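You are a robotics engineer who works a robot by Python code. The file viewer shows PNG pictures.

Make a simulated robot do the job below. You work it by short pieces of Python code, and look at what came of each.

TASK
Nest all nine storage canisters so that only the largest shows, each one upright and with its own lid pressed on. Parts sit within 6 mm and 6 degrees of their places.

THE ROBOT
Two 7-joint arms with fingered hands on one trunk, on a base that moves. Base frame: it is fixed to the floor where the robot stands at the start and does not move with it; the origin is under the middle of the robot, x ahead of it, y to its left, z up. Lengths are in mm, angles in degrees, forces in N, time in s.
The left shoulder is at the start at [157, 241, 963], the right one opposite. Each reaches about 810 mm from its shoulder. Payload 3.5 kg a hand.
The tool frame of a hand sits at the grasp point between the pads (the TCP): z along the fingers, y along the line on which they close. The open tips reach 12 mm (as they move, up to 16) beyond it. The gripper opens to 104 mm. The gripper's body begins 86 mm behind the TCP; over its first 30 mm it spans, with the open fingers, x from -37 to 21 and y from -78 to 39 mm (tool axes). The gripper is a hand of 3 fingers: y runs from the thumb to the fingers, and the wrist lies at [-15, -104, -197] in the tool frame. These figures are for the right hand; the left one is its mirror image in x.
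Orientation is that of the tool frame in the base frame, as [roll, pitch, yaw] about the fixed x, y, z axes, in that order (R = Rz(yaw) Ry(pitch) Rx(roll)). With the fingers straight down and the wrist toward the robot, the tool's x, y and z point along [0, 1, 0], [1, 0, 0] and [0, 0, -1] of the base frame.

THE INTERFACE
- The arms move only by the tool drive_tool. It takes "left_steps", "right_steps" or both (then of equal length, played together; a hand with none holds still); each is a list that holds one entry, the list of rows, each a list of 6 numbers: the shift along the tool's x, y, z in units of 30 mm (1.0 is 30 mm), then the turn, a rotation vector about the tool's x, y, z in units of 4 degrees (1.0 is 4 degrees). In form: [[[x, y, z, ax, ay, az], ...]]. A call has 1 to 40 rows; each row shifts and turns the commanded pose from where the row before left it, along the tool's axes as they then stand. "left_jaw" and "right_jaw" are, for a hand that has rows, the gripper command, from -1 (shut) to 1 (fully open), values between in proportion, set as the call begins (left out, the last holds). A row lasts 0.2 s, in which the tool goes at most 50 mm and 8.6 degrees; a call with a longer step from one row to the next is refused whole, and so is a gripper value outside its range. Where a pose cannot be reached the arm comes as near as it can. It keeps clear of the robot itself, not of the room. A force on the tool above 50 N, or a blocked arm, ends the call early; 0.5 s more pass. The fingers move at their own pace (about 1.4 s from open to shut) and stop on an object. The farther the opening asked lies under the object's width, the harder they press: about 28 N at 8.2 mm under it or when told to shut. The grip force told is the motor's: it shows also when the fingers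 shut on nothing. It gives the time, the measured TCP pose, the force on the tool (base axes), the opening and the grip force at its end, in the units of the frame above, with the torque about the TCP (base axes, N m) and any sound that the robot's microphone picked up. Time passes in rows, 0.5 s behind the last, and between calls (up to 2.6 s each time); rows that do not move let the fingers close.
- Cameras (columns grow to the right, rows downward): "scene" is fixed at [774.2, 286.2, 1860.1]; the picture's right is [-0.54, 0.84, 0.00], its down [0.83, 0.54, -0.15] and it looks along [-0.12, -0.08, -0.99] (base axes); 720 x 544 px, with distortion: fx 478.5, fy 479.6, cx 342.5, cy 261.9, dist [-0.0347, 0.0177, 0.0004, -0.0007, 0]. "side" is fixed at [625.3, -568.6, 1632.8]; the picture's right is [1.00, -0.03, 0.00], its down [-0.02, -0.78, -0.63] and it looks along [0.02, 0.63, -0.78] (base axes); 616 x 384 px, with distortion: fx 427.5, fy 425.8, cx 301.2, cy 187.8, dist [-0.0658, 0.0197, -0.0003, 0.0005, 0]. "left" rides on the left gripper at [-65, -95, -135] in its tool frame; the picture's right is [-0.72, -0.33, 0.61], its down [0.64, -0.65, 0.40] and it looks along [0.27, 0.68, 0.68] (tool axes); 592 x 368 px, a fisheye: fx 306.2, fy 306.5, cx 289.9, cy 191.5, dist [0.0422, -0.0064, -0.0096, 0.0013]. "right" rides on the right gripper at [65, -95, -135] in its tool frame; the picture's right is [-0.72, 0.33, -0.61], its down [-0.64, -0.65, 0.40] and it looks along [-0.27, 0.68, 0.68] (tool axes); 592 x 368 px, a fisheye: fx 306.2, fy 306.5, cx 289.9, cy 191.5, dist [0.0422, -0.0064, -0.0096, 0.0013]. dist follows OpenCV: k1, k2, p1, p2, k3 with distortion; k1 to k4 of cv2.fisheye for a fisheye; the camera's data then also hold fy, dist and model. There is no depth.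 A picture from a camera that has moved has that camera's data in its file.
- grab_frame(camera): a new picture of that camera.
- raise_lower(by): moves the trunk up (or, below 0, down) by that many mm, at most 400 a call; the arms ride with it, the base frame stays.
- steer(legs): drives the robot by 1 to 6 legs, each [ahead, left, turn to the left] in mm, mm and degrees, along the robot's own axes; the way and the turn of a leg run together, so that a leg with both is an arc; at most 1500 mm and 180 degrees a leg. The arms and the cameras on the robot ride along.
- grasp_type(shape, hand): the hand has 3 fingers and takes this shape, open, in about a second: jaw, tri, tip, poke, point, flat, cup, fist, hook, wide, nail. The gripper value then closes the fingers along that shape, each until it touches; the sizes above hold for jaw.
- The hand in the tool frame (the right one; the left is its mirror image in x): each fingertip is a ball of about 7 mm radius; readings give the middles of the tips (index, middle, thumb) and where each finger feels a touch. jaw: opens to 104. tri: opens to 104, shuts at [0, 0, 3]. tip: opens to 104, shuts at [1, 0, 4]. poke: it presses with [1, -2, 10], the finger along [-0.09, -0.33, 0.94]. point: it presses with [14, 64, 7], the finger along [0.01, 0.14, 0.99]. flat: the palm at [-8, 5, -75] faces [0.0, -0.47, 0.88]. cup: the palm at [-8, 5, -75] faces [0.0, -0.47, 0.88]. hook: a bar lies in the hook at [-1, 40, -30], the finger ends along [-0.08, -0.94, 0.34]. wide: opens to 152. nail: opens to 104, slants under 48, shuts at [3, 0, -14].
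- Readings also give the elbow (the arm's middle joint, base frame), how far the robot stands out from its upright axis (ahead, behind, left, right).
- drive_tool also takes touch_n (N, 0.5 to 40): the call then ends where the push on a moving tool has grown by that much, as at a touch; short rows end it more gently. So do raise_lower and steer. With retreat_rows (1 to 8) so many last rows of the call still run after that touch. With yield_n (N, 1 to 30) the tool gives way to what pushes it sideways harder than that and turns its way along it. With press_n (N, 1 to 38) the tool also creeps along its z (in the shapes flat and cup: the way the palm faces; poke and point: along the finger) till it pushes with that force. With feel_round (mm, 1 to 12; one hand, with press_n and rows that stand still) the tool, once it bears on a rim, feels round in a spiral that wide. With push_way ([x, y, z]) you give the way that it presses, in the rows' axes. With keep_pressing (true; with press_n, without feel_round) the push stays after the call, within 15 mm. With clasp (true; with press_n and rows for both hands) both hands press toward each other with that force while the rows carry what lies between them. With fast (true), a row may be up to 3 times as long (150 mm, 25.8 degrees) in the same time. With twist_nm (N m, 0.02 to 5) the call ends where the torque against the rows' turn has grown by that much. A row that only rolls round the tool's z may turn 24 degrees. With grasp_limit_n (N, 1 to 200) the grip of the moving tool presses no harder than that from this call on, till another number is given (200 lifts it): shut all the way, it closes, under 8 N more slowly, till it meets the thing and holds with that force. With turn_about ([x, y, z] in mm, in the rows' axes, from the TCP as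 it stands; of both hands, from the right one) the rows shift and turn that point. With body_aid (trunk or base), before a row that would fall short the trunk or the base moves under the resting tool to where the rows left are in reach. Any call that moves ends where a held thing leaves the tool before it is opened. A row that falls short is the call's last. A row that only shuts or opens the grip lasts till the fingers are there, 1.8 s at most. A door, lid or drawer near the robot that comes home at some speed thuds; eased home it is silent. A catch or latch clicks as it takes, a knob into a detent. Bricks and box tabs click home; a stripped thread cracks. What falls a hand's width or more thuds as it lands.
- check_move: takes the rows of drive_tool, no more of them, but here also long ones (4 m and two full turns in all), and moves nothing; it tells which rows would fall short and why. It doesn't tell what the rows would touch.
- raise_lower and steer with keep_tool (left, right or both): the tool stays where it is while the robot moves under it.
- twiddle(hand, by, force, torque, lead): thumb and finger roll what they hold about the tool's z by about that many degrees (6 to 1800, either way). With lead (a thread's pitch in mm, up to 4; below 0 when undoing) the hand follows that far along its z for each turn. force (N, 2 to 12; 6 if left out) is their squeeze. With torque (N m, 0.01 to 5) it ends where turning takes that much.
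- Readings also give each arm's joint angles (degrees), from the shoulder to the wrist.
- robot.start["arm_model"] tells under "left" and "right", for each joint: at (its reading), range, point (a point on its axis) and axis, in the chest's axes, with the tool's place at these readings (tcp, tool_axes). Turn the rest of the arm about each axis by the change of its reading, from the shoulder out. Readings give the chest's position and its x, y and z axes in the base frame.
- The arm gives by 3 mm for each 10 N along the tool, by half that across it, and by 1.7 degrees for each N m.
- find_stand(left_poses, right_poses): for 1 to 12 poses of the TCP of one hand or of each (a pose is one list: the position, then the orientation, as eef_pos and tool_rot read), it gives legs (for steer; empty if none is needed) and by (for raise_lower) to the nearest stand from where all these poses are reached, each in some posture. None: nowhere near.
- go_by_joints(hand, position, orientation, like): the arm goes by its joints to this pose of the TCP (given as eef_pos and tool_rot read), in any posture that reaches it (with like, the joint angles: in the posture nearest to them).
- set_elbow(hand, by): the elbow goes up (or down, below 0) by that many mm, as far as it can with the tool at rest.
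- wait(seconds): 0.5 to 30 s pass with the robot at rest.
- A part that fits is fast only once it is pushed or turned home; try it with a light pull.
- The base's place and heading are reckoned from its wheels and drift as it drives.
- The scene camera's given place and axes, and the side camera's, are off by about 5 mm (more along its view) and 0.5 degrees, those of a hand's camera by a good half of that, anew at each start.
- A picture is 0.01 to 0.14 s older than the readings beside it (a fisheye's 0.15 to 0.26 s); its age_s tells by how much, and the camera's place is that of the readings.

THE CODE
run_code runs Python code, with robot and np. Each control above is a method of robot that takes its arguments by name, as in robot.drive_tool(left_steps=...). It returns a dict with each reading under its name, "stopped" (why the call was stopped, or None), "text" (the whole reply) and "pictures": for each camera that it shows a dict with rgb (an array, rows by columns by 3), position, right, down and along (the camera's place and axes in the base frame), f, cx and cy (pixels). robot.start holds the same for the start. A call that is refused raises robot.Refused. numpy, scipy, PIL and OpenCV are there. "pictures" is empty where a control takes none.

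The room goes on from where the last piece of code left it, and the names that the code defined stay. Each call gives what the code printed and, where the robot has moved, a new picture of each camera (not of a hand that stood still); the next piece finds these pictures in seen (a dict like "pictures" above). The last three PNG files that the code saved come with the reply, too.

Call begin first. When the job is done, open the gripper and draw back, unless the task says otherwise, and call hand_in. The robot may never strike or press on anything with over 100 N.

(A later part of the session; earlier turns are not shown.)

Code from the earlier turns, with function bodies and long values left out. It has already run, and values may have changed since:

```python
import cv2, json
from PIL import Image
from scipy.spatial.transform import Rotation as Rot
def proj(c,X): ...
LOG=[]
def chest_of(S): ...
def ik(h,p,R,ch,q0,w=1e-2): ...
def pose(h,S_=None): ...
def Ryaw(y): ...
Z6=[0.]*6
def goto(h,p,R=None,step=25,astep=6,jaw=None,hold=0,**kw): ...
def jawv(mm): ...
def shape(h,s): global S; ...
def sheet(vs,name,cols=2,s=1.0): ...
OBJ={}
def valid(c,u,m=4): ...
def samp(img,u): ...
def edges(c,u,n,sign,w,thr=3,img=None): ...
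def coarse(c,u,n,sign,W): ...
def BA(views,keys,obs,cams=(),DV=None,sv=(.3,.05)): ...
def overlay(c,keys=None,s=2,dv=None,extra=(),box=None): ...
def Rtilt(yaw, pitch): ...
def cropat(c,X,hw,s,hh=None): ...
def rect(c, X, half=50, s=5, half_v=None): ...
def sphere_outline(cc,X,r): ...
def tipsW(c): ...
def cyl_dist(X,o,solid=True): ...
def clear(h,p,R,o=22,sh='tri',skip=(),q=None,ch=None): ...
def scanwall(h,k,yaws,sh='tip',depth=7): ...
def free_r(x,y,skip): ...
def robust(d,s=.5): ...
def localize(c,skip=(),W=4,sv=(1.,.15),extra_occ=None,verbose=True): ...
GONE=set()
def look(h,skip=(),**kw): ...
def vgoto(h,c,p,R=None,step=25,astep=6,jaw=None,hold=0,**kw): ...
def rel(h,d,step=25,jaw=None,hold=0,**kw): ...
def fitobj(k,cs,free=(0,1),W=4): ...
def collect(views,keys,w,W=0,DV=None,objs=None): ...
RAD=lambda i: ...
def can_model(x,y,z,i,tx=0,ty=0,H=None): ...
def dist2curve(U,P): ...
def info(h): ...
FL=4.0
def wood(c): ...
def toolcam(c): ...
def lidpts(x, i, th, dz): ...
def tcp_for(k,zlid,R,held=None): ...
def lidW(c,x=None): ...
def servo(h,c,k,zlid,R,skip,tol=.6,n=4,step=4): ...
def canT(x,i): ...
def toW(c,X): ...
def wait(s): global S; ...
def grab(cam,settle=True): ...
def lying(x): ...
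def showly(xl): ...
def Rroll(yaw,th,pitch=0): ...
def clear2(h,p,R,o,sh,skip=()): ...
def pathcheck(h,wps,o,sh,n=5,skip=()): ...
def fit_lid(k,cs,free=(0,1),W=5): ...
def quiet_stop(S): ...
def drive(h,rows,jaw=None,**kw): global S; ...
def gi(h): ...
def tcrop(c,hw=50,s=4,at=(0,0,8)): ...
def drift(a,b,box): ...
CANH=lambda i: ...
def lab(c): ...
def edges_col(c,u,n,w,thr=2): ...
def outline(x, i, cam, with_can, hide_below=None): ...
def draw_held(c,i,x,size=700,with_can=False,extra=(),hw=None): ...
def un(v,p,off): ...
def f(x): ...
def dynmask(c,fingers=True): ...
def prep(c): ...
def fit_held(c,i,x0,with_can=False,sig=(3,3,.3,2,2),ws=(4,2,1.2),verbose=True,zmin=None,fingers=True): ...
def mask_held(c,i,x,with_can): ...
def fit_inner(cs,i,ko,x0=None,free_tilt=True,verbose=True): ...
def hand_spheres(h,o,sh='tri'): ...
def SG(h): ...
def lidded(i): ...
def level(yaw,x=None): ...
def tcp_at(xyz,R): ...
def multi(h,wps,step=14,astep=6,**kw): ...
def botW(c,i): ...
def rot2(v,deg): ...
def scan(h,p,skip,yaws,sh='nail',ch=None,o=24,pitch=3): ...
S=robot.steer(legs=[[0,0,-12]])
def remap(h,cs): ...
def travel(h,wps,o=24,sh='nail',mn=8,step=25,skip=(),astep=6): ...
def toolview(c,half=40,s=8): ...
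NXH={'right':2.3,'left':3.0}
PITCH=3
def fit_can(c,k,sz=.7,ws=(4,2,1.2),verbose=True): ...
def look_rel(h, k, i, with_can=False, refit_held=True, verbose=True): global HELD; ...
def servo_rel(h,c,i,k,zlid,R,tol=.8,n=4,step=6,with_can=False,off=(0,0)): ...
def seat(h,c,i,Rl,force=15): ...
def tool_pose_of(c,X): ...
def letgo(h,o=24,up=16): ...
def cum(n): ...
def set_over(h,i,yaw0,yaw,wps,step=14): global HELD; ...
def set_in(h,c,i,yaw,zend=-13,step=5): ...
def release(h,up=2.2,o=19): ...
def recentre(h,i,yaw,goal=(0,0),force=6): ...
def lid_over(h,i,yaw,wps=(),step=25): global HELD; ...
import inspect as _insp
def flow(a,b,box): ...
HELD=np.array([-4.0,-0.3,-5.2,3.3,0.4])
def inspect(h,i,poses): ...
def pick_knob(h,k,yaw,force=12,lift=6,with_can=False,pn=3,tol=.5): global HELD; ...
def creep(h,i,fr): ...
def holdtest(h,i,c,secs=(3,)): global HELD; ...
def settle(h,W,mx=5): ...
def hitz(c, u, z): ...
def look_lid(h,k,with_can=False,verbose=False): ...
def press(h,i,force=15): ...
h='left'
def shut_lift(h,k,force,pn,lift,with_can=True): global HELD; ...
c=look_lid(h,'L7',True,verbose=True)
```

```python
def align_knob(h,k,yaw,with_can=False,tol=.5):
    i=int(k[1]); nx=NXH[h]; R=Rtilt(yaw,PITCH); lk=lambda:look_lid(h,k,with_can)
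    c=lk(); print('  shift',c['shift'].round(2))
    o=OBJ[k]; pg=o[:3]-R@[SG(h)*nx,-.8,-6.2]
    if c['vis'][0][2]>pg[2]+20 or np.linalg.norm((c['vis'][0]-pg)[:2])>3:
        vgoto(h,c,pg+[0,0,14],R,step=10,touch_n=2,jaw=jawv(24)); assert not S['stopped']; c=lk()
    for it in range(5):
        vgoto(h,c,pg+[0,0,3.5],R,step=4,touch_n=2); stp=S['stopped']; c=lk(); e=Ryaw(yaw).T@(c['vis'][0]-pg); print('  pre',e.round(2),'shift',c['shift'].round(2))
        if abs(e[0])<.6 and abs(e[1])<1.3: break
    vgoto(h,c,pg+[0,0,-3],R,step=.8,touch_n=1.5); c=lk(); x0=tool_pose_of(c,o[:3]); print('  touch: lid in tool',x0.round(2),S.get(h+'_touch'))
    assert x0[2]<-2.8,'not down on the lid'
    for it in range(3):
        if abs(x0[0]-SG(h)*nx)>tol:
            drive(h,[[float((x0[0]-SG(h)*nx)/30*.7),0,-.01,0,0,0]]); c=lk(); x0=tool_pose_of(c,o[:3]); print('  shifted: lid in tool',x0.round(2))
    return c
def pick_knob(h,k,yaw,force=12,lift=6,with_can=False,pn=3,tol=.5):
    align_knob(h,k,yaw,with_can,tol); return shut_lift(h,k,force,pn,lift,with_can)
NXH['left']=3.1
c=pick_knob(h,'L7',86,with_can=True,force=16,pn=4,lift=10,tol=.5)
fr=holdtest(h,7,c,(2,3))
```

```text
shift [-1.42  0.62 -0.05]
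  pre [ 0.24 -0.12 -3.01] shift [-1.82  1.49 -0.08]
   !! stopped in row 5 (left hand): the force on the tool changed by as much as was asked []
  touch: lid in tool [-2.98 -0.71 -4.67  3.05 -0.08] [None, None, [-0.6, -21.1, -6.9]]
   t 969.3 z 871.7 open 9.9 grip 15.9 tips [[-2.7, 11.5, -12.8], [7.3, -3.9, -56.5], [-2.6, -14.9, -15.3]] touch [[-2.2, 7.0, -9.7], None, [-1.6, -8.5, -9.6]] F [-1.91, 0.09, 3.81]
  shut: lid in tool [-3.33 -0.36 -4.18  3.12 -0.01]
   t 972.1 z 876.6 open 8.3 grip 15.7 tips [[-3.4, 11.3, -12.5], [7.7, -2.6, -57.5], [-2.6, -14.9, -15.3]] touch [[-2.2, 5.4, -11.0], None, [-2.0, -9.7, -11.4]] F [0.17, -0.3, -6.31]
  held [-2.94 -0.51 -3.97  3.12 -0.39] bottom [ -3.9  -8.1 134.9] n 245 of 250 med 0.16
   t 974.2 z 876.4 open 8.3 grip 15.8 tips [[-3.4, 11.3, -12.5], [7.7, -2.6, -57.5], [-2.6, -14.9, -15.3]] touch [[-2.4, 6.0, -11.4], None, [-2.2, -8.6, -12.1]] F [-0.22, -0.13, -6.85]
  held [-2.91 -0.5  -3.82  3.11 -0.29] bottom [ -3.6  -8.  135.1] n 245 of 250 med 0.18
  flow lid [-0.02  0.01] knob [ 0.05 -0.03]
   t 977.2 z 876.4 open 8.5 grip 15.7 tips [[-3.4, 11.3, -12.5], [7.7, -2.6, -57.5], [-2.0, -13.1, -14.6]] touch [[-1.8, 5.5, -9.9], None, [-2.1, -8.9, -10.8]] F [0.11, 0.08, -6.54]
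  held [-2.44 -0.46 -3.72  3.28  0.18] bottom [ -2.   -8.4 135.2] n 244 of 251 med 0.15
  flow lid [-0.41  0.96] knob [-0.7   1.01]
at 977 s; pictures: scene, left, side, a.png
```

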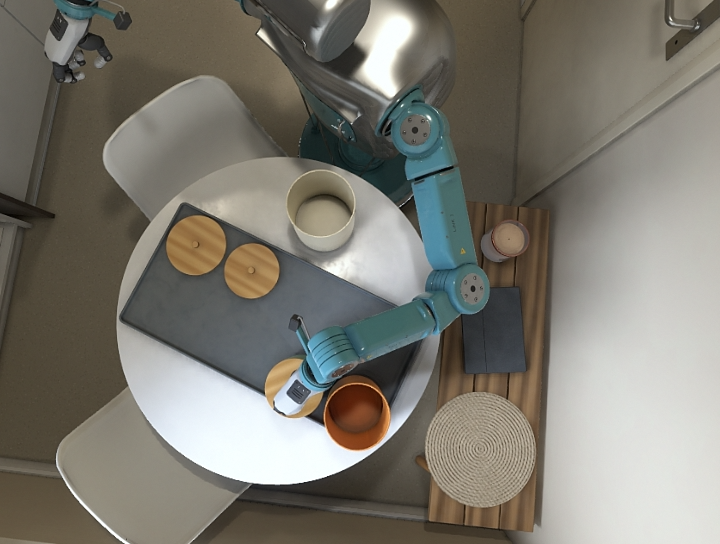

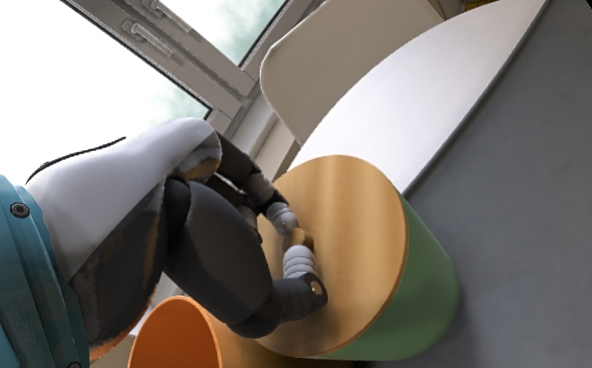

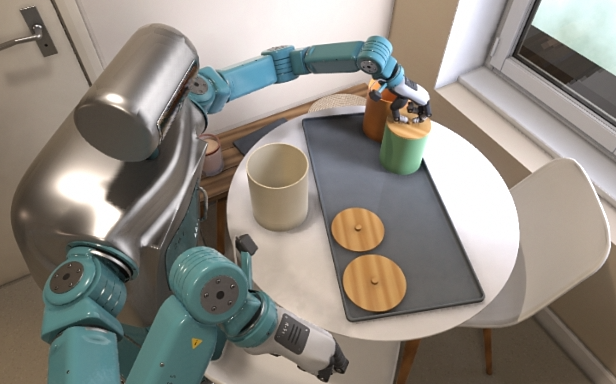

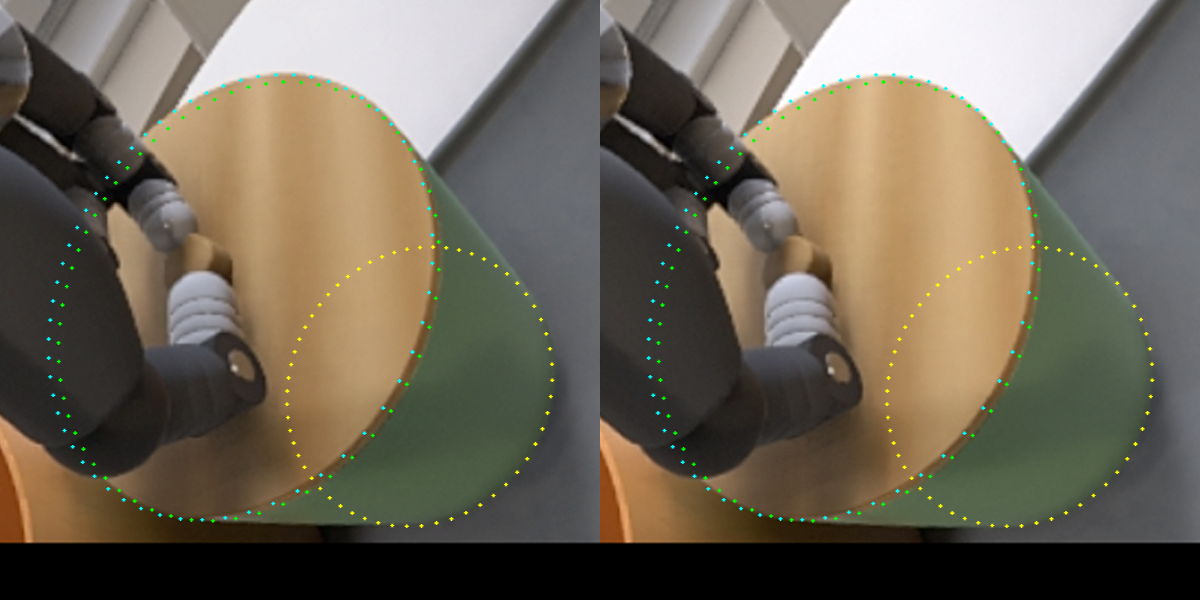

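```python
rel(h,(0,0,14),step=14); rel(h,(0,0,-14),step=14)
fr=holdtest(h,7,grab(h,False),(3,5,5,5))
```

```text
t 981.7 z 879.7 open 8.4 grip 16.2 tips [[-3.4, 11.3, -12.5], [7.7, -2.6, -57.5], [-2.0, -13.1, -14.6]] touch [[-2.2, 5.7, -9.7], None, [-1.7, -8.4, -11.2]] F [-0.09, 0.0, -6.8]
  held [-2.46 -0.43 -3.48  3.18 -0.11] bottom [ -2.7  -8.1 135.4] n 245 of 251 med 0.13
  flow lid [ 0.03 -0.07] knob [0.06 0.04]
   t 986.7 z 879.7 open 7.2 grip 15.5 tips [[-3.5, 10.8, -11.7], [7.7, -2.6, -57.5], [-2.7, -14.5, -14.8]] touch [[-2.5, 7.3, -10.6], None, [-1.6, -9.4, -9.8]] F [0.0, 0.01, -6.66]
  held [-2.89 -0.38 -3.43  3.45 -0.15] bottom [ -3.2  -8.7 135.4] n 244 of 251 med 0.14
  flow lid [ 0.53 -0.24] knob [ 0.98 -1.06]
   t 991.7 z 879.7 open 7.2 grip 15.8 tips [[-3.5, 10.8, -11.7], [7.7, -2.6, -57.5], [-2.3, -13.9, -14.1]] touch [[-2.2, 6.4, -10.2], None, [-1.2, -8.3, -8.7]] F [-0.04, 0.11, -6.57]
  held [-2.58 -0.46 -3.36  3.28  0.09] bottom [ -2.4  -8.4 135.5] n 243 of 252 med 0.17
  flow lid [-0.2  0.7] knob [-0.34  0.85]
   t 996.7 z 879.7 open 7.2 grip 15.6 tips [[-3.5, 10.8, -11.7], [7.7, -2.6, -57.5], [-2.3, -13.9, -14.1]] touch [[-1.6, 6.2, -9.8], None, [-1.8, -9.0, -9.8]] F [-0.09, 0.1, -6.77]
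  held [-2.63 -0.49 -3.38  3.36  0.13] bottom [ -2.3  -8.6 135.5] n 241 of 251 med 0.14
  flow lid [0.12 0.08] knob [0.14 0.06]
at 997 s; pictures: scene, left, side, a.png
```

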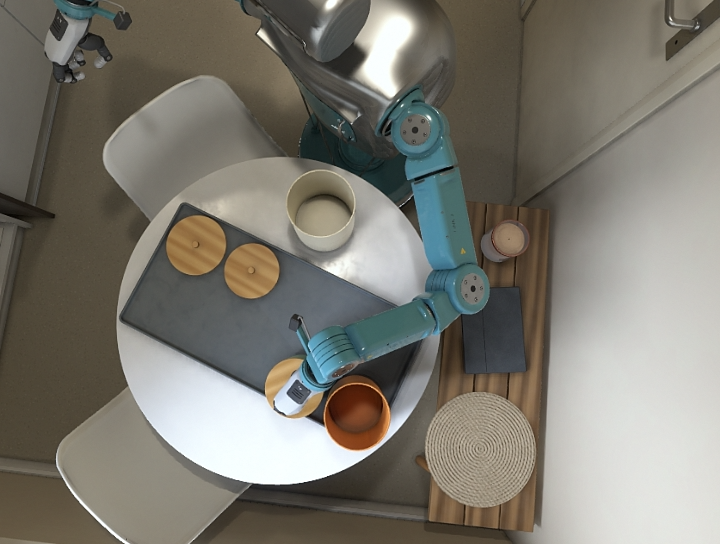

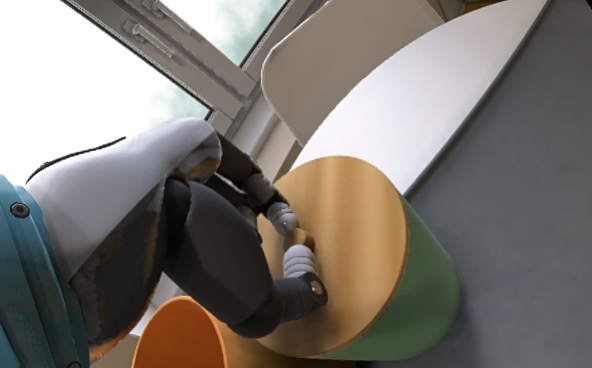

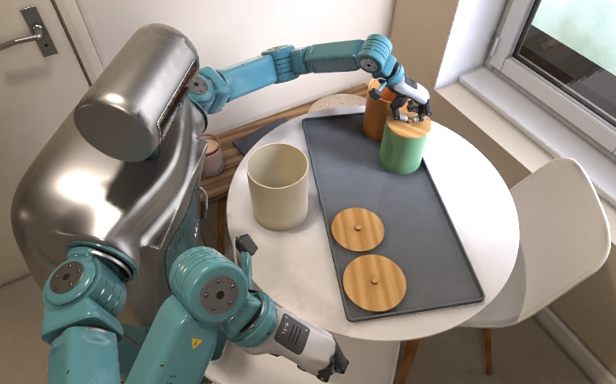

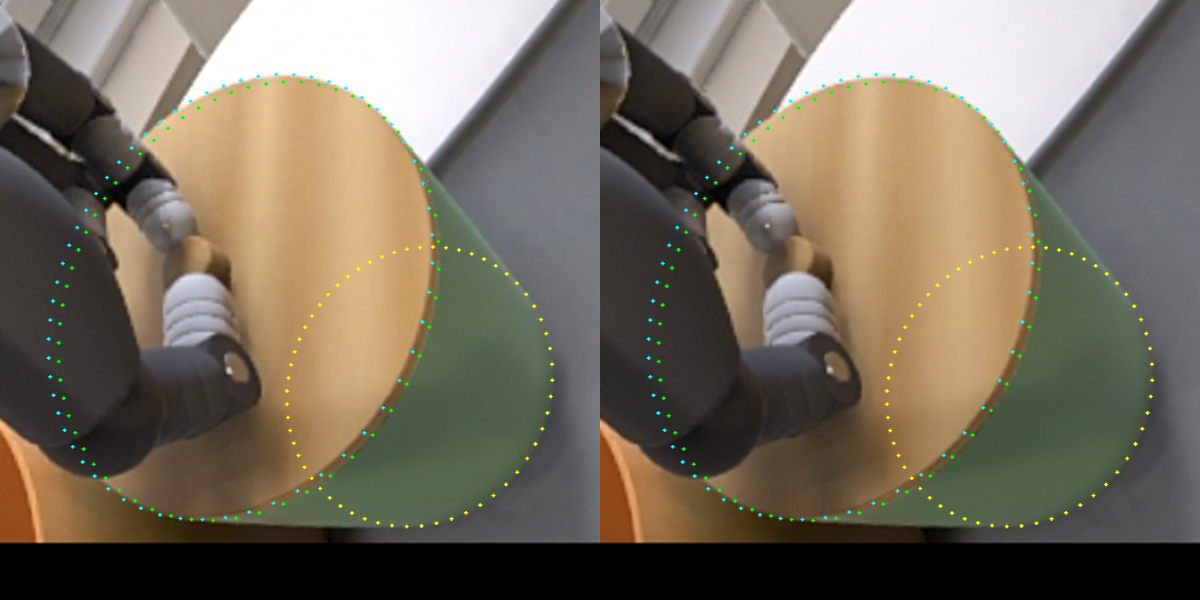

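```python
rel(h,(0,0,-16),step=1,touch_n=3); gi(h)
settle(h,6.7)
letgo(h); GONE.discard('L7')
c=pick_knob(h,'L7',86,with_can=True,force=16,pn=4,lift=10,tol=.5)
fr=holdtest(h,7,c,(2,))
o=OBJ['C8']; p=OBJ['L7']; H=FL+CANH(7)
W=[(tcp_at(q,level(86)),level(86)) for q in [(p[0]+3,p[1]-4,o[2]+10+H),(o[0],o[1],o[2]+10+H),(o[0],o[1],o[2]-12)]]
print(pathcheck(h,W,12,'nail',n=3,skip=('C8',)))
```

```text
!! stopped in row 7 (left hand): the force on the tool changed by as much as was asked []
   t 998.7 z 872.6 open 7.2 grip 15.7 tips [[-3.5, 10.8, -11.7], [7.7, -2.6, -57.5], [-2.3, -13.9, -14.1]] touch [[-1.9, 6.5, -10.1], None, [-2.0, -8.4, -9.2]] F [-0.1, 0.6, -4.3]
  down 1.5 F [0.6, 0.0, -2.9] z 872.6
  down 3.0 F [0.3, 0.5, 0.6] z 872.6
  shift [-1.02  1.53 -0.03]
  pre [-1.16 -0.78 -4.85] shift [-2.2   1.64 -0.14]
  pre [-0.67 -1.19 -3.15] shift [-2.59  1.77 -0.21]
  pre [ 1.62  1.05 -3.82] shift [-1.91  1.42 -0.1 ]
  pre [-0.16  1.27 -1.39] shift [-3.37  0.74 -0.16]
   !! stopped in row 5 (left hand): the force on the tool changed by as much as was asked []
  touch: lid in tool [-2.33 -0.78 -5.68  2.93 -0.11] [None, None, [-0.3, -21.3, -7.2]]
  shifted: lid in tool [-3.57 -0.76 -3.82  2.87 -0.16]
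   t 1015.1 z 871.5 open 9.8 grip 15.6 tips [[-2.7, 11.0, -13.2], [8.9, -4.6, -55.8], [-3.3, -14.6, -14.9]] touch [[-2.1, 7.2, -9.8], None, [-2.2, -9.0, -10.7]] F [-0.04, 0.18, 4.05]
  shut: lid in tool [-3.52 -0.44 -3.37  3.12 -0.04]
   t 1017.8 z 876.3 open 7.9 grip 16.4 tips [[-2.7, 11.0, -13.2], [8.7, -3.0, -58.6], [-2.1, -14.9, -14.9]] touch [[-2.7, 5.6, -10.2], None, [-1.8, -9.1, -10.0]] F [0.01, 0.1, -6.53]
  held [-3.05 -0.44 -3.25  3.05 -0.06] bottom [ -3.2  -7.9 135.6] n 245 of 249 med 0.19
   t 1019.9 z 876.2 open 7.9 grip 16.1 tips [[-2.7, 11.0, -13.2], [9.1, -2.3, -59.5], [-1.2, -13.5, -14.0]] touch [[-2.6, 5.4, -10.3], None, [-2.1, -9.5, -11.2]] F [-0.07, -0.03, -6.69]
  held [-2.81 -0.44 -3.19  3.37  0.05] bottom [ -2.7  -8.6 135.7] n 245 of 249 med 0.19
  flow lid [-0.16  0.45] knob [-0.67  0.46]
[((111.2, 'C9', 0), 0), ((117.2, 'C9', 0), 0), ((126.5, 'C9', 0), 0)] ['every row is in reach']
(111.2, True)
at 1020 s; pictures: scene, left, side, a.png
```

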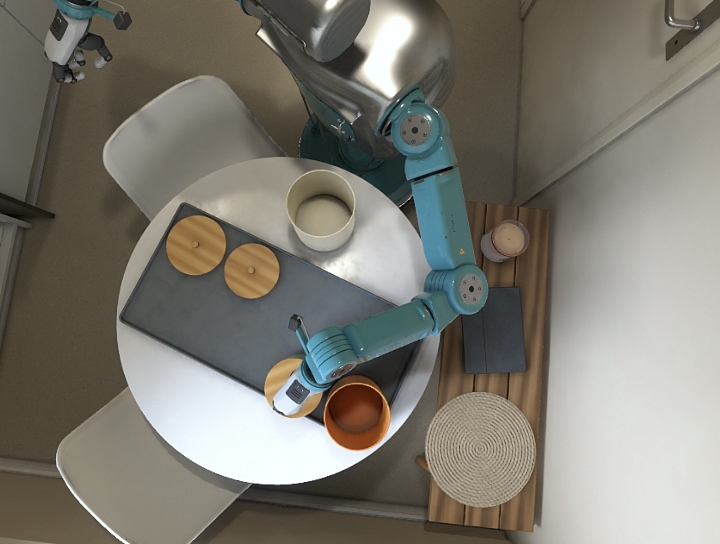

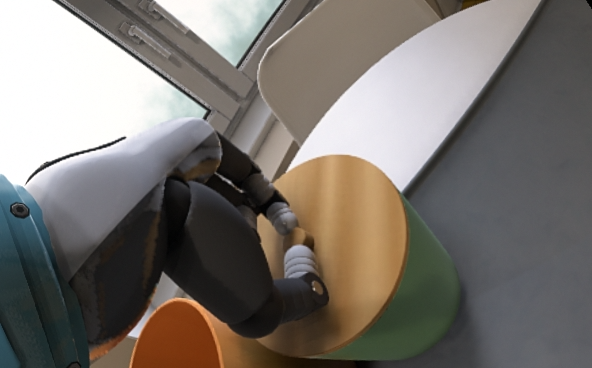

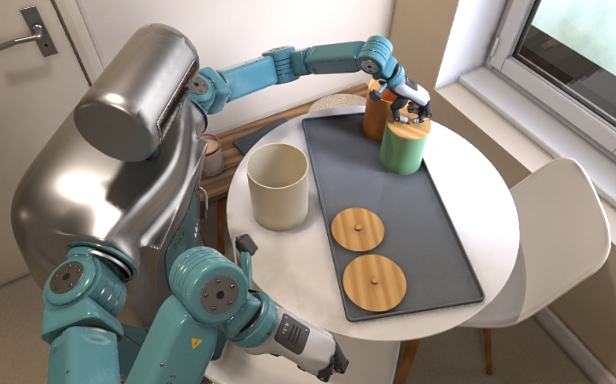

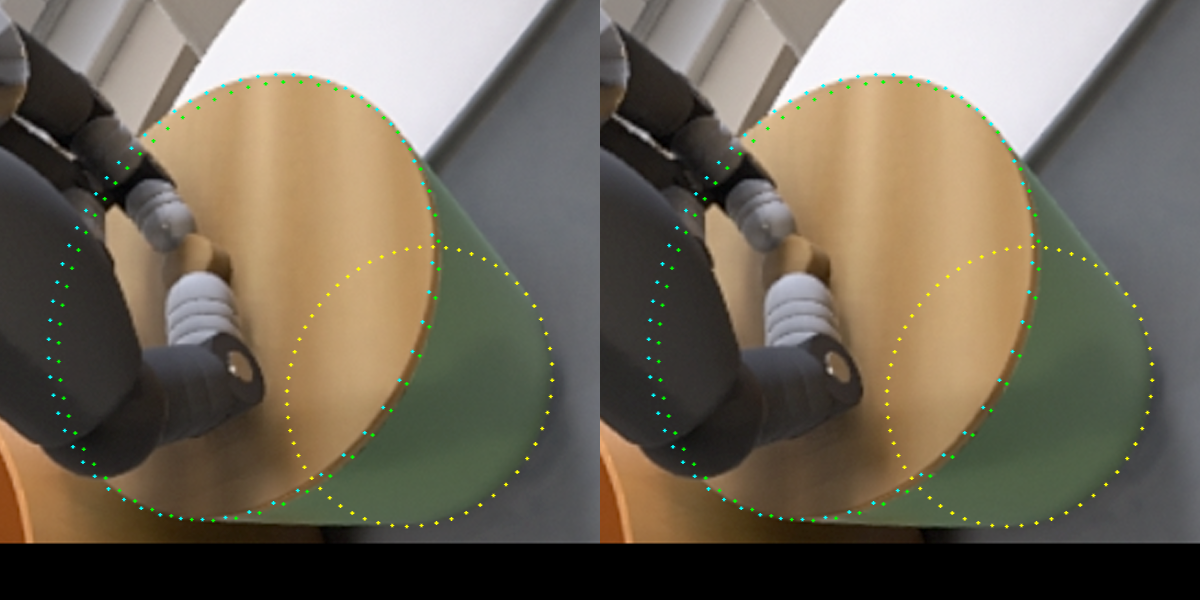

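```python
c=set_over('left',7,86,86,[((p[0]+4,p[1]-5,o[2]+10+H),86)],step=12)
```

```text
[((78.6, 'C8', 0), 0), ((117.1, 'C9', 0), 0)] ['every row is in reach']
   !! stopped in row 20 (left hand): the held thing left the tool; the commanded pose is now the measured one ['heard: thud, thud']
   t 1024.3 z 1040.6 open 0.0 grip 9.2 tips [[-3.2, 5.2, -12.9], [10.2, -3.8, -47.7], [-1.2, -6.4, -14.1]] touch None F [0.1, 0.3, 0.8]
Traceback (most recent call last):
  File "code125", line 1, in <module>
    c=set_over('left',7,86,86,[((p[0]+4,p[1]-5,o[2]+10+H),86)],step=12)
  File "code80", line 11, in set_over
    multi(h,W,step=step); gi(h); assert not S['stopped']
                                        ^^^^^^^^^^^^^^^^
AssertionError
at 1024 s; pictures: scene, left, side
```

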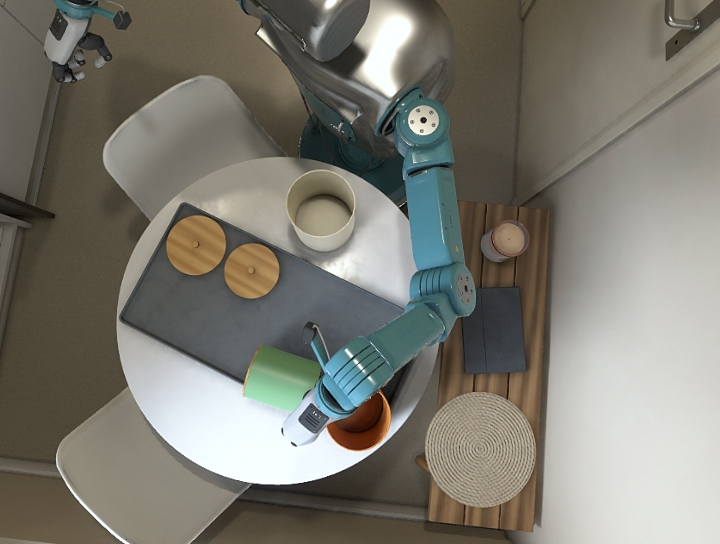

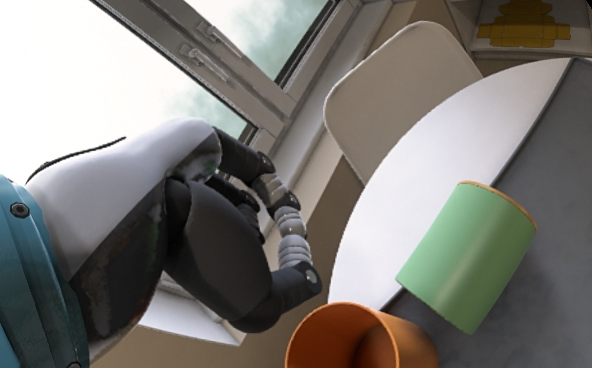

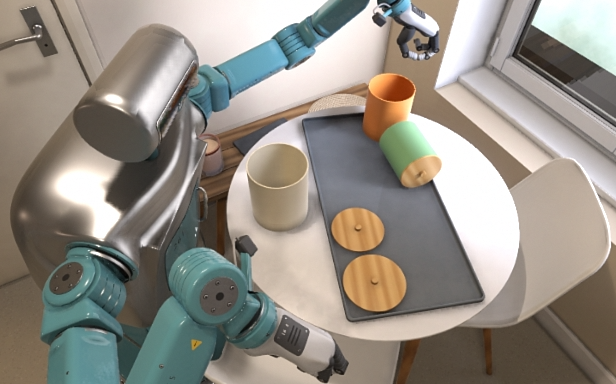

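```python
f1=grab('scene',False); wait(1); f2=grab('scene',False); s2=grab('side',False); l2=grab('left',False)
d=np.abs(f1['rgb'].astype(int)-f2['rgb']).mean(2); print(d[330:430,230:340].mean(), np.abs(seen['scene']['rgb'].astype(int)-f2['rgb']).mean(2)[330:430,230:340].mean(), d[200:300,150:280].mean())
for l in LOG[-3:]: print(l['t'],l['left_eef_pos'],l['left_tool_rot'],l['left_contact_force'])
Image.fromarray(cv2.resize(l2['rgb'],None,fx=2.5,fy=2.5,interpolation=cv2.INTER_CUBIC)).save('a.png')
Image.fromarray(cv2.resize(s2['rgb'][50:250,300:530],None,fx=5,fy=5,interpolation=cv2.INTER_CUBIC)).save('b.png')
```

```text
1.9378484848484847 3.6493333333333333 0.9456410256410257
1015.1 [926.9, 264.8, 871.5] [177.0, -0.1, 85.7] [0.3, 0.5, 5.4]
1017.3 [925.9, 264.6, 876.4] [177.1, -0.3, 85.6] [-1.1, 0.0, -6.8]
1024.3 [920.5, 304.3, 1040.6] [176.7, 0.3, 86.1] [0.1, 0.3, 0.8]
at 1025 s; pictures: scene, side, a.png, b.png
```

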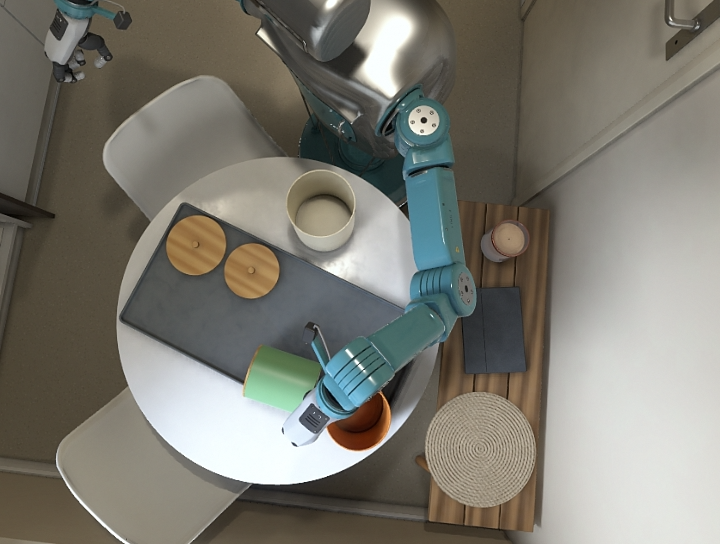

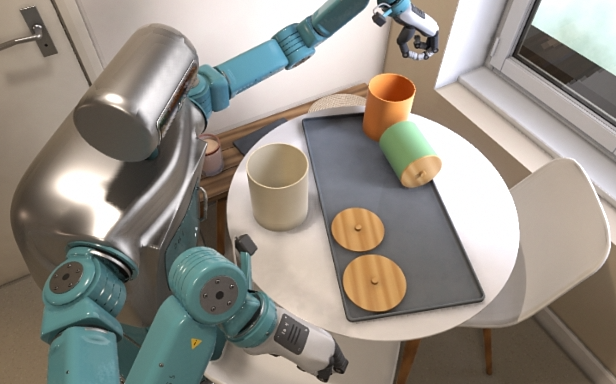

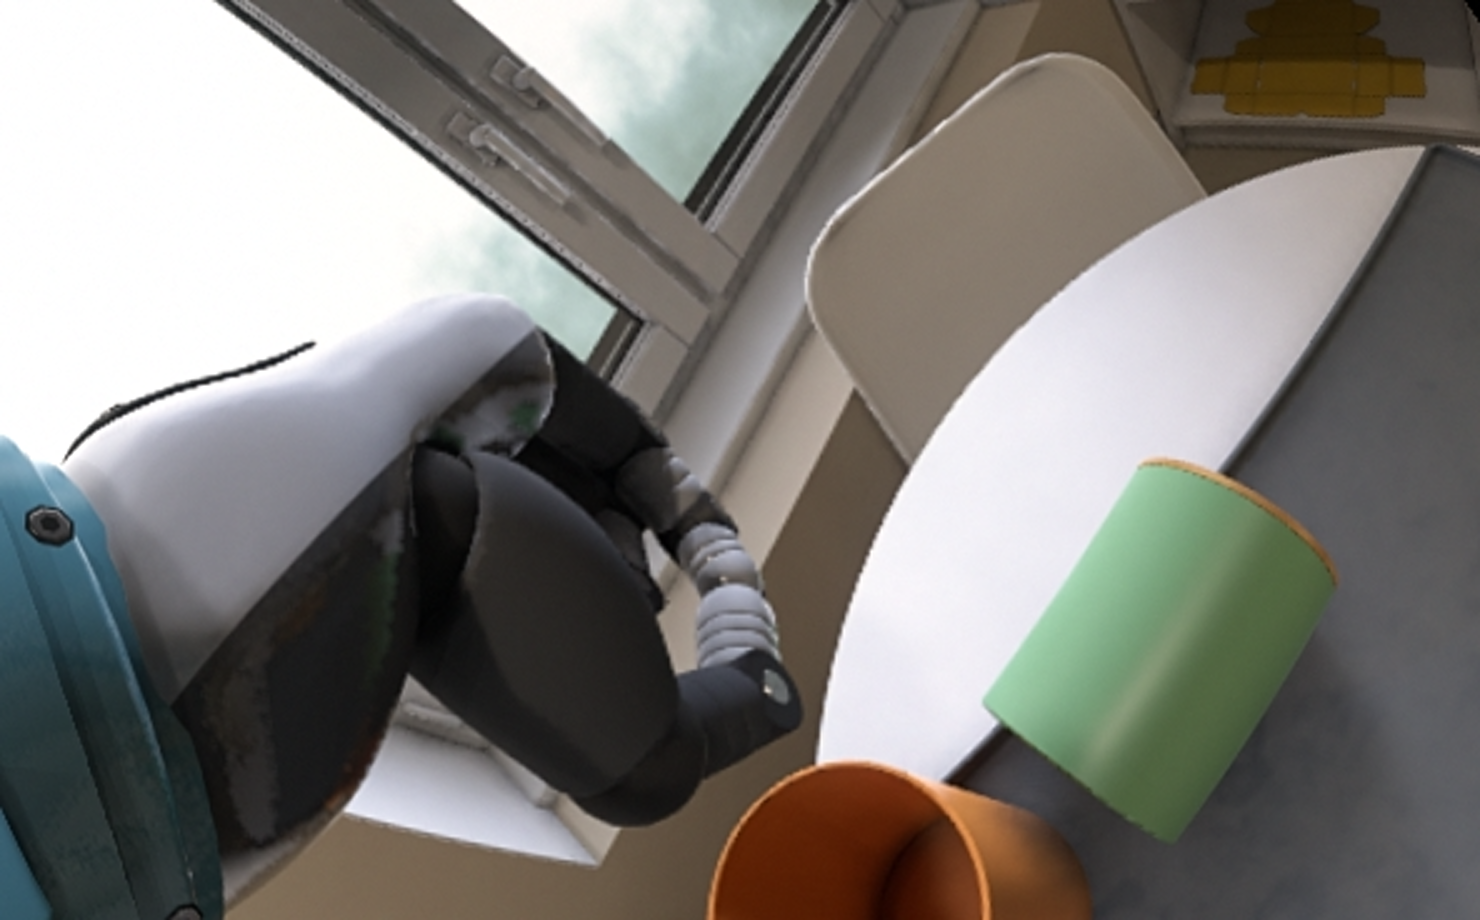

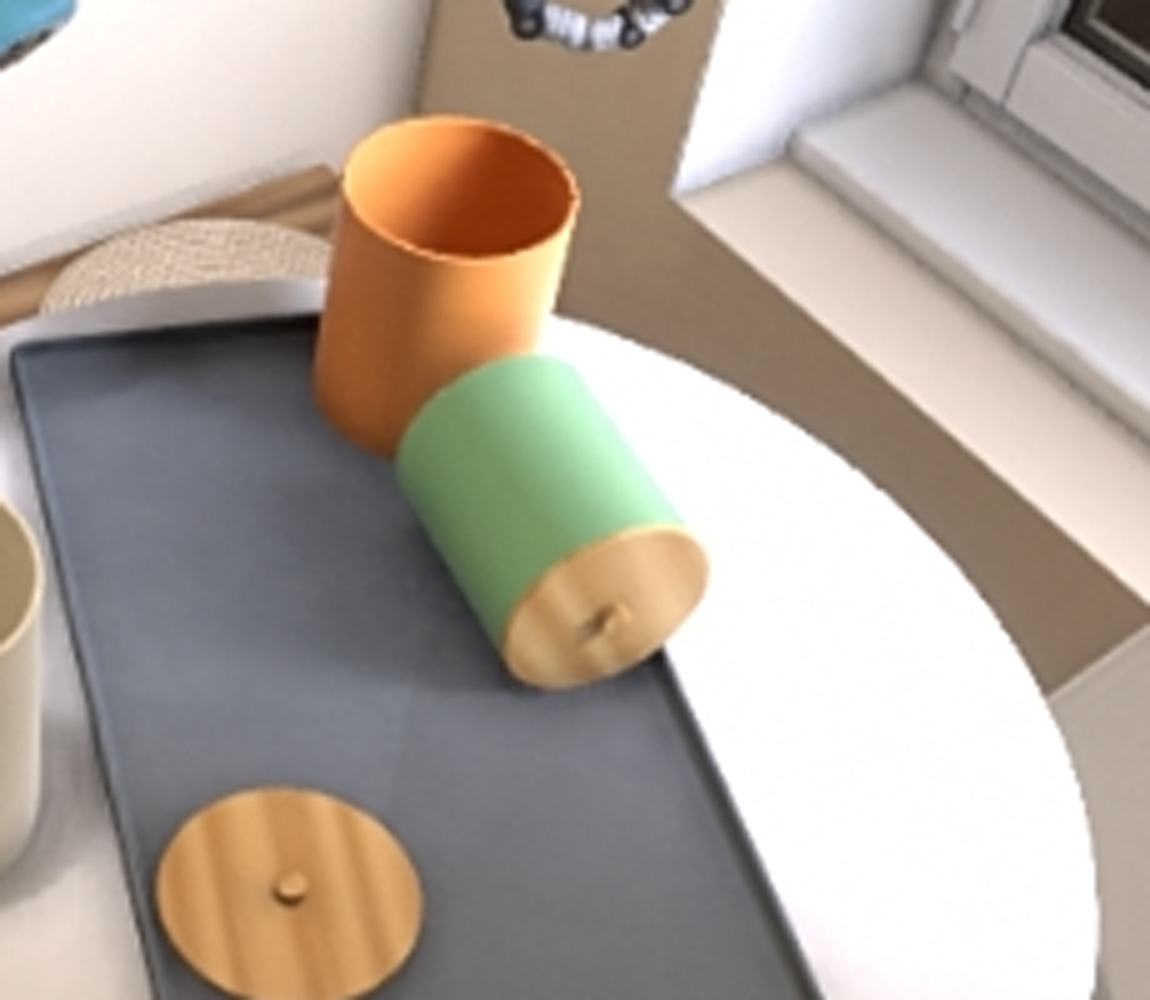

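```python
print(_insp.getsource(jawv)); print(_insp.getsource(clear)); 
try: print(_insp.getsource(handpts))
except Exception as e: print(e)
h='left'
shape(h,'wide'); gi(h)
WT_={}; ims=[]
for o_ in (152,131,118,100):
    drive(h,[Z6]*3,jaw=2*o_/152-1); gi(h); v=grab(h); WT_[o_]=v; ims.append(v['rgb'])
sheet(ims,'a.png',2)
```

```text
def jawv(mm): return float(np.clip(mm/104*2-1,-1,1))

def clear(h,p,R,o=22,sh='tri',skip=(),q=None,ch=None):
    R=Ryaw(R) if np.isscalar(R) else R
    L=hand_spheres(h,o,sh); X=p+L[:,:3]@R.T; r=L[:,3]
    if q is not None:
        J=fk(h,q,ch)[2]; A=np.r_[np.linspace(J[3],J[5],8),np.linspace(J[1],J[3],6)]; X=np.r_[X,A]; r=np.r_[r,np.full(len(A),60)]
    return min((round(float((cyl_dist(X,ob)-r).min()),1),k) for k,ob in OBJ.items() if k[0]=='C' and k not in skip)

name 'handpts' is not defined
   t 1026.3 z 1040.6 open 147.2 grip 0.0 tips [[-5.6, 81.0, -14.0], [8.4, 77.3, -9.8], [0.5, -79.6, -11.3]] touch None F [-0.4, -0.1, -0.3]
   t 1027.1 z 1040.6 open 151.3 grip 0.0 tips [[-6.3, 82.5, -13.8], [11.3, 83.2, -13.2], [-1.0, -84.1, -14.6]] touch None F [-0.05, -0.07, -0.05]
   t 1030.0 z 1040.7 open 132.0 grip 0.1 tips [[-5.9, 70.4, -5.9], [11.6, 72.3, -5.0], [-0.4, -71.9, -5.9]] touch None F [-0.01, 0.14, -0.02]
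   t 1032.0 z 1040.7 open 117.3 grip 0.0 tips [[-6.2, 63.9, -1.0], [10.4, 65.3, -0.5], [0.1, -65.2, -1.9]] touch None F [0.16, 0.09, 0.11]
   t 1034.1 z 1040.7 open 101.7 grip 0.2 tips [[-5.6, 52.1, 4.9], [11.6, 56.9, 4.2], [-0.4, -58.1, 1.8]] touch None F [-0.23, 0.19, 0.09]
at 1035 s; pictures: scene, left, side, a.png
```

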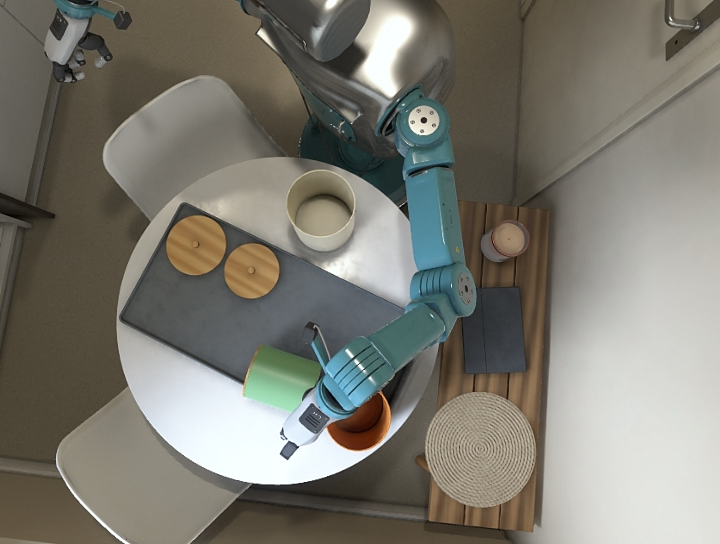

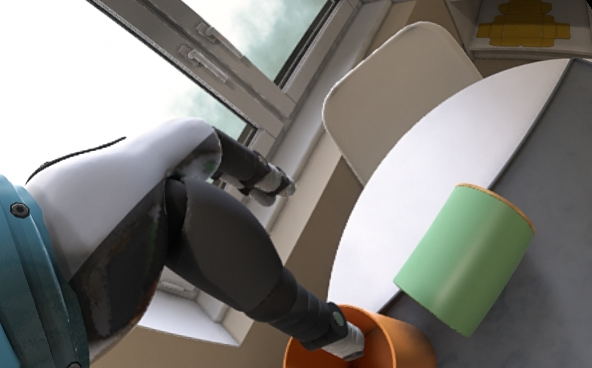

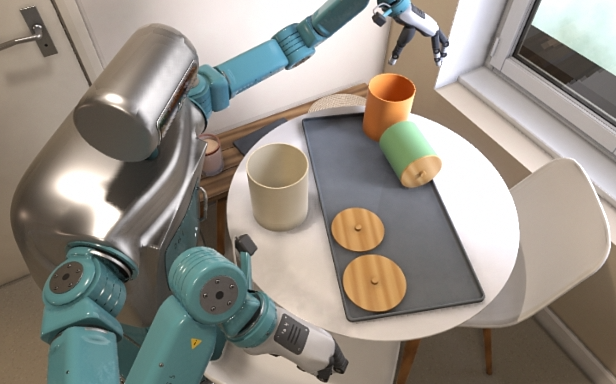

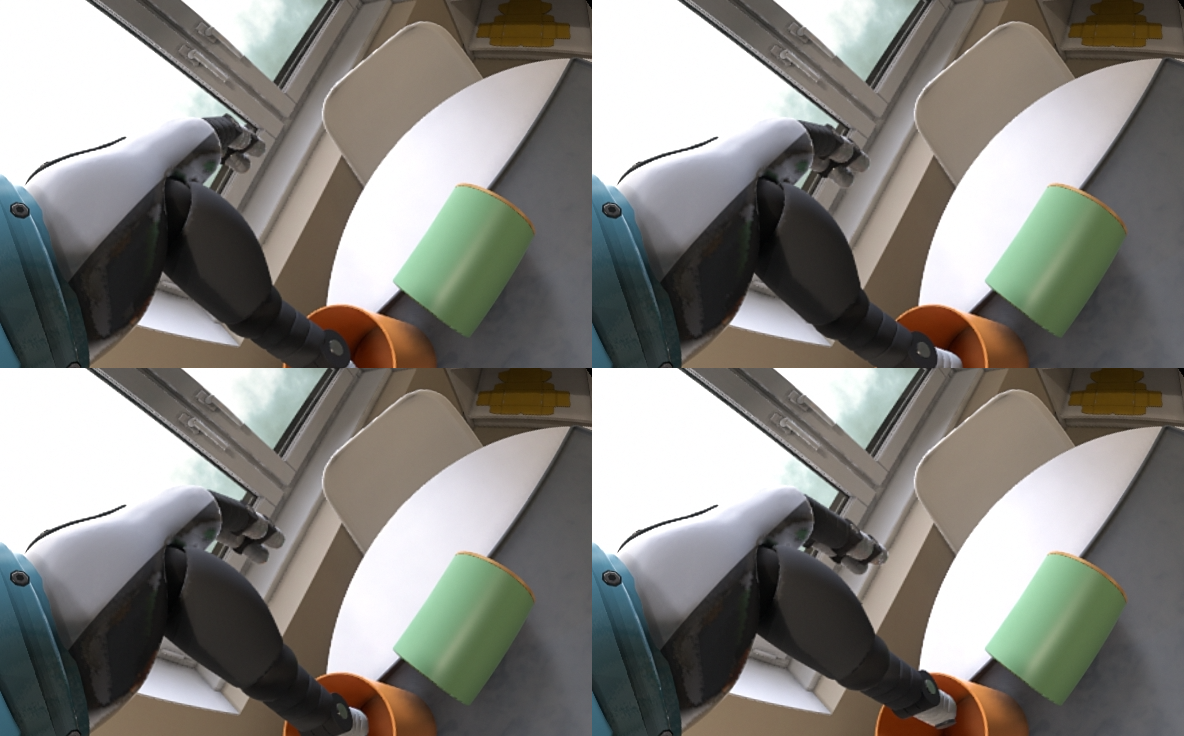

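```python
am=robot.start['arm_model']['left']; print([ (j['range']) for j in am['joints']] if isinstance(am,dict) and 'joints' in am else am)
def Rroll(yaw,roll,pitch=0): return Rtilt(yaw,pitch)@Rot.from_euler('y',roll,degrees=True).as_matrix()
ch=chest_of(S); q0=np.array(S['left_joint angles'])
for roll in (-90,-60,-30,30,60,90):
    R=Rroll(86,roll); q,e=ik('left',np.array([800,250,1250.]),R,ch,q0); print(roll,R[:,2].round(2),q.round(0),round(e,1))
```

```text
{'at': [147.09, 42.8, -63.13, 96.02, 90.7, -115.17, 52.93], 'range': [[-66.0, 170.0], [-23.0, 147.0], [-147.0, 147.0], [2.0, 144.0], [-164.0, 164.0], [-115.0, 115.0], [-172.0, 172.0]], 'point': [[20.0, 173.5, 0.0], [20.0, 240.5, 0.0], [56.1, 302.0, 55.7], [138.8, 426.6, 207.5], [141.9, 379.7, 288.4], [124.6, 243.0, 418.2], [172.1, 243.0, 390.4]], 'axis': [[0.0, -1.0, 0.0], [-0.8395, 0.0, 0.5434], [-0.3987, -0.6794, -0.616], [0.9157, -0.3316, -0.227], [0.0915, 0.7222, -0.6856], [-0.4025, -0.6029, -0.6888], [-0.8633, -0.0003, 0.5047]], 'slides': [False, False, False, False, False, False, False], 'tcp': [297.0, 228.0, 276.5], 'tool_axes': [[-0.0003, 1.0, 0.0], [0.9226, 0.0003, 0.3857], [0.3857, 0.0001, -0.9226]]}
-90 [-0.07 -1.   -0.  ] [ 88.  48.  16.  87.  95. -92.  73.] 0.0
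-60 [-0.06 -0.86 -0.5 ] [ 117.   52.  -13.   71.   90. -108.   55.] 0.0
-30 [-0.03 -0.5  -0.87] [ 142.   49.  -47.   60.   85. -114.   37.] 0.0
30 [ 0.03  0.5  -0.87] [ 165.   37.  -96.   70.   76. -114.   13.] 0.0
60 [ 0.06  0.86 -0.5 ] [ 169.   34. -109.   86.   66. -114.    7.] 0.0
90 [ 0.07  1.   -0.  ] [ 169.   32. -122.  102.   49. -114.    1.] 8.1
at 1035 s; pictures: none, as the robot has not moved
```

```python
wps=[((840,250,1150),Rroll(86,-30)),((770,215,1290),Rroll(86,-88))]
m,ok=pathcheck(h,wps,104,'tri',n=4); assert ok and m>30
for p_,R_ in wps: goto(h,p_,R_,step=25,astep=6)
ims=[]; PR={}
for o_ in (152,131,118,104):
    drive(h,[Z6]*3,jaw=2*o_/152-1); gi(h); v=grab('scene'); PR[o_]=(v,pose(h),np.array(S['left_fingertips']))
    p0,R0=pose(h)
    # rectify onto the tool's y-z plane
    yy,zz=np.meshgrid(np.arange(-120,120,.4),np.arange(-160,40,.4)); X=p0+yy.reshape(-1,1)*R0[:,1]+zz.reshape(-1,1)*R0[:,2]
    u=proj(v,X).reshape(*yy.shape,2).astype(np.float32); im=cv2.remap(v['rgb'],u[...,0],u[...,1],cv2.INTER_CUBIC)
    for t in S['left_fingertips']: cv2.circle(im,(int((t[1]+120)/.4),int((t[2]+160)/.4)),int(7/.4),(255,0,0),1)
    ims.append(im)
sheet(ims,'a.png',2)
```

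```text
[((117.4, 'C9', 0), 0), ((109.6, 'C9', 0), 0)] ['every row is in reach']
   t 1040.2 z 1290.5 open 152.0 grip 0.0 tips [[-5.7, 81.9, -14.5], [10.3, 82.9, -13.2], [0.5, -84.8, -15.1]] touch None F [0.17, -0.33, 0.0]
   t 1042.8 z 1290.5 open 129.7 grip 0.1 tips [[-5.7, 72.2, -4.3], [10.9, 73.8, -4.0], [0.2, -72.9, -6.1]] touch None F [-0.02, 0.0, 0.16]
   t 1044.6 z 1290.5 open 117.2 grip 0.1 tips [[-6.7, 65.1, -1.4], [11.3, 65.5, -0.2], [1.1, -65.9, -2.3]] touch None F [0.16, 0.04, 0.08]
   t 1046.3 z 1290.5 open 104.8 grip 0.1 tips [[-6.0, 58.0, 2.9], [11.1, 58.6, 3.8], [0.4, -59.5, 1.7]] touch None F [-0.21, -0.19, 0.17]
at 1047 s; pictures: scene, left, side, a.png
```

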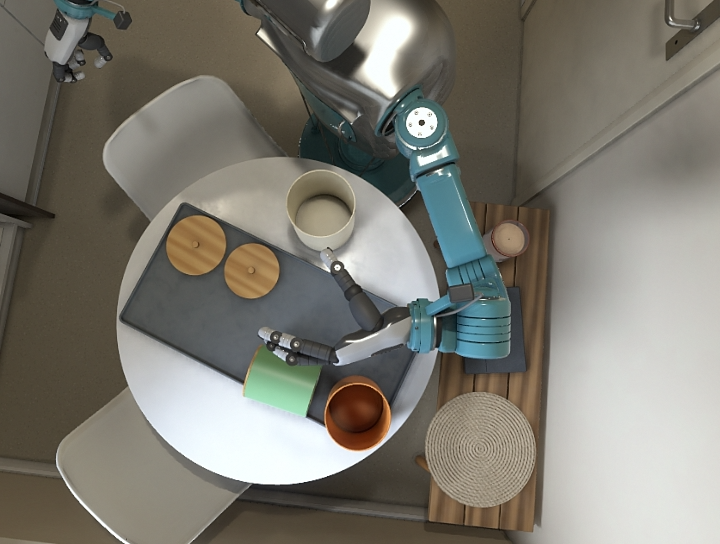

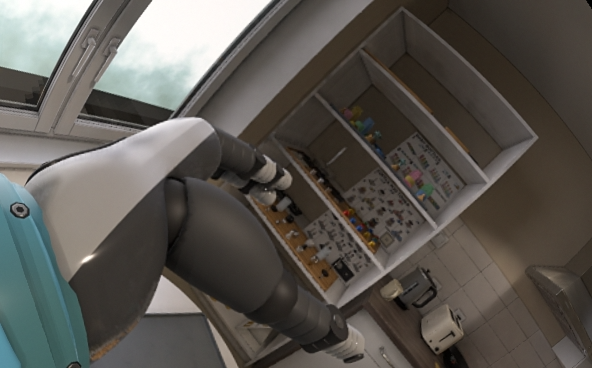

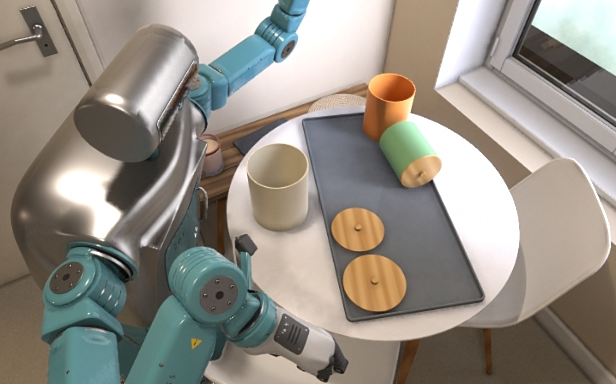

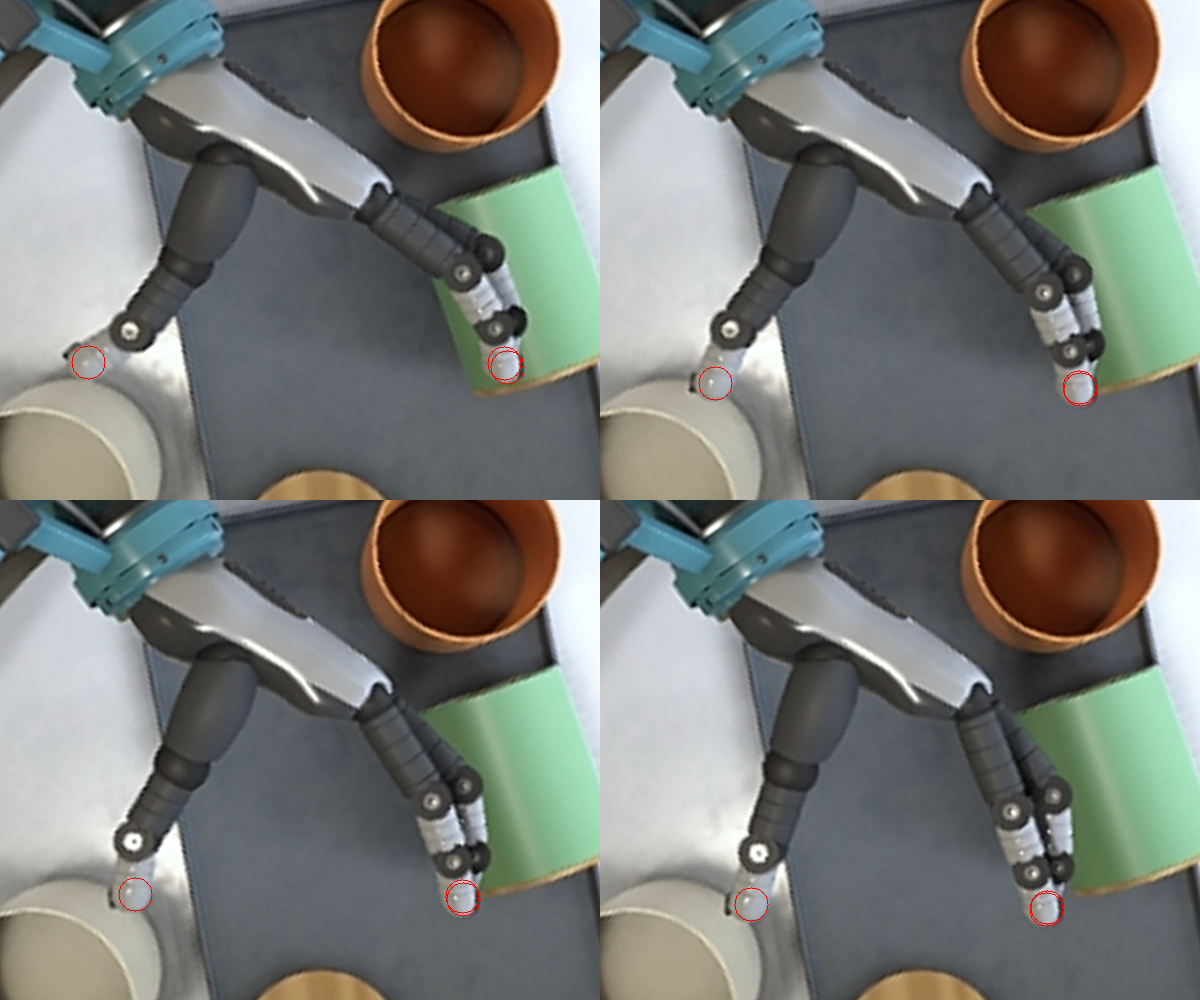

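```python
GONE.add('L7'); GONE.add('C7')
sc=grab('scene',False); sd=grab('side',False)
wps=[((850,220,1120),Rroll(86,-30)),((870,215,960),Rroll(86,0))]
m,ok=pathcheck(h,wps,152,'tri',n=4); assert ok and m>20
for p_,R_ in wps: goto(h,p_,R_,step=25,astep=6,jaw=1)
v1=look(h,('C8',))
```

```text
[((121.6, 'C9', 0), 0), ((116.8, 'C9', 0), 0)] ['every row is in reach']
  loc ['L8'] med 0.08 dv [ 0.03  0.62 -0.26  0.05 -0.04 -0.07] tcp [868.6 216.4 960. ] [-179.9   -0.1   86.2] read [870.3 215.7 960.2]
at 1052 s; pictures: scene, left, side
```

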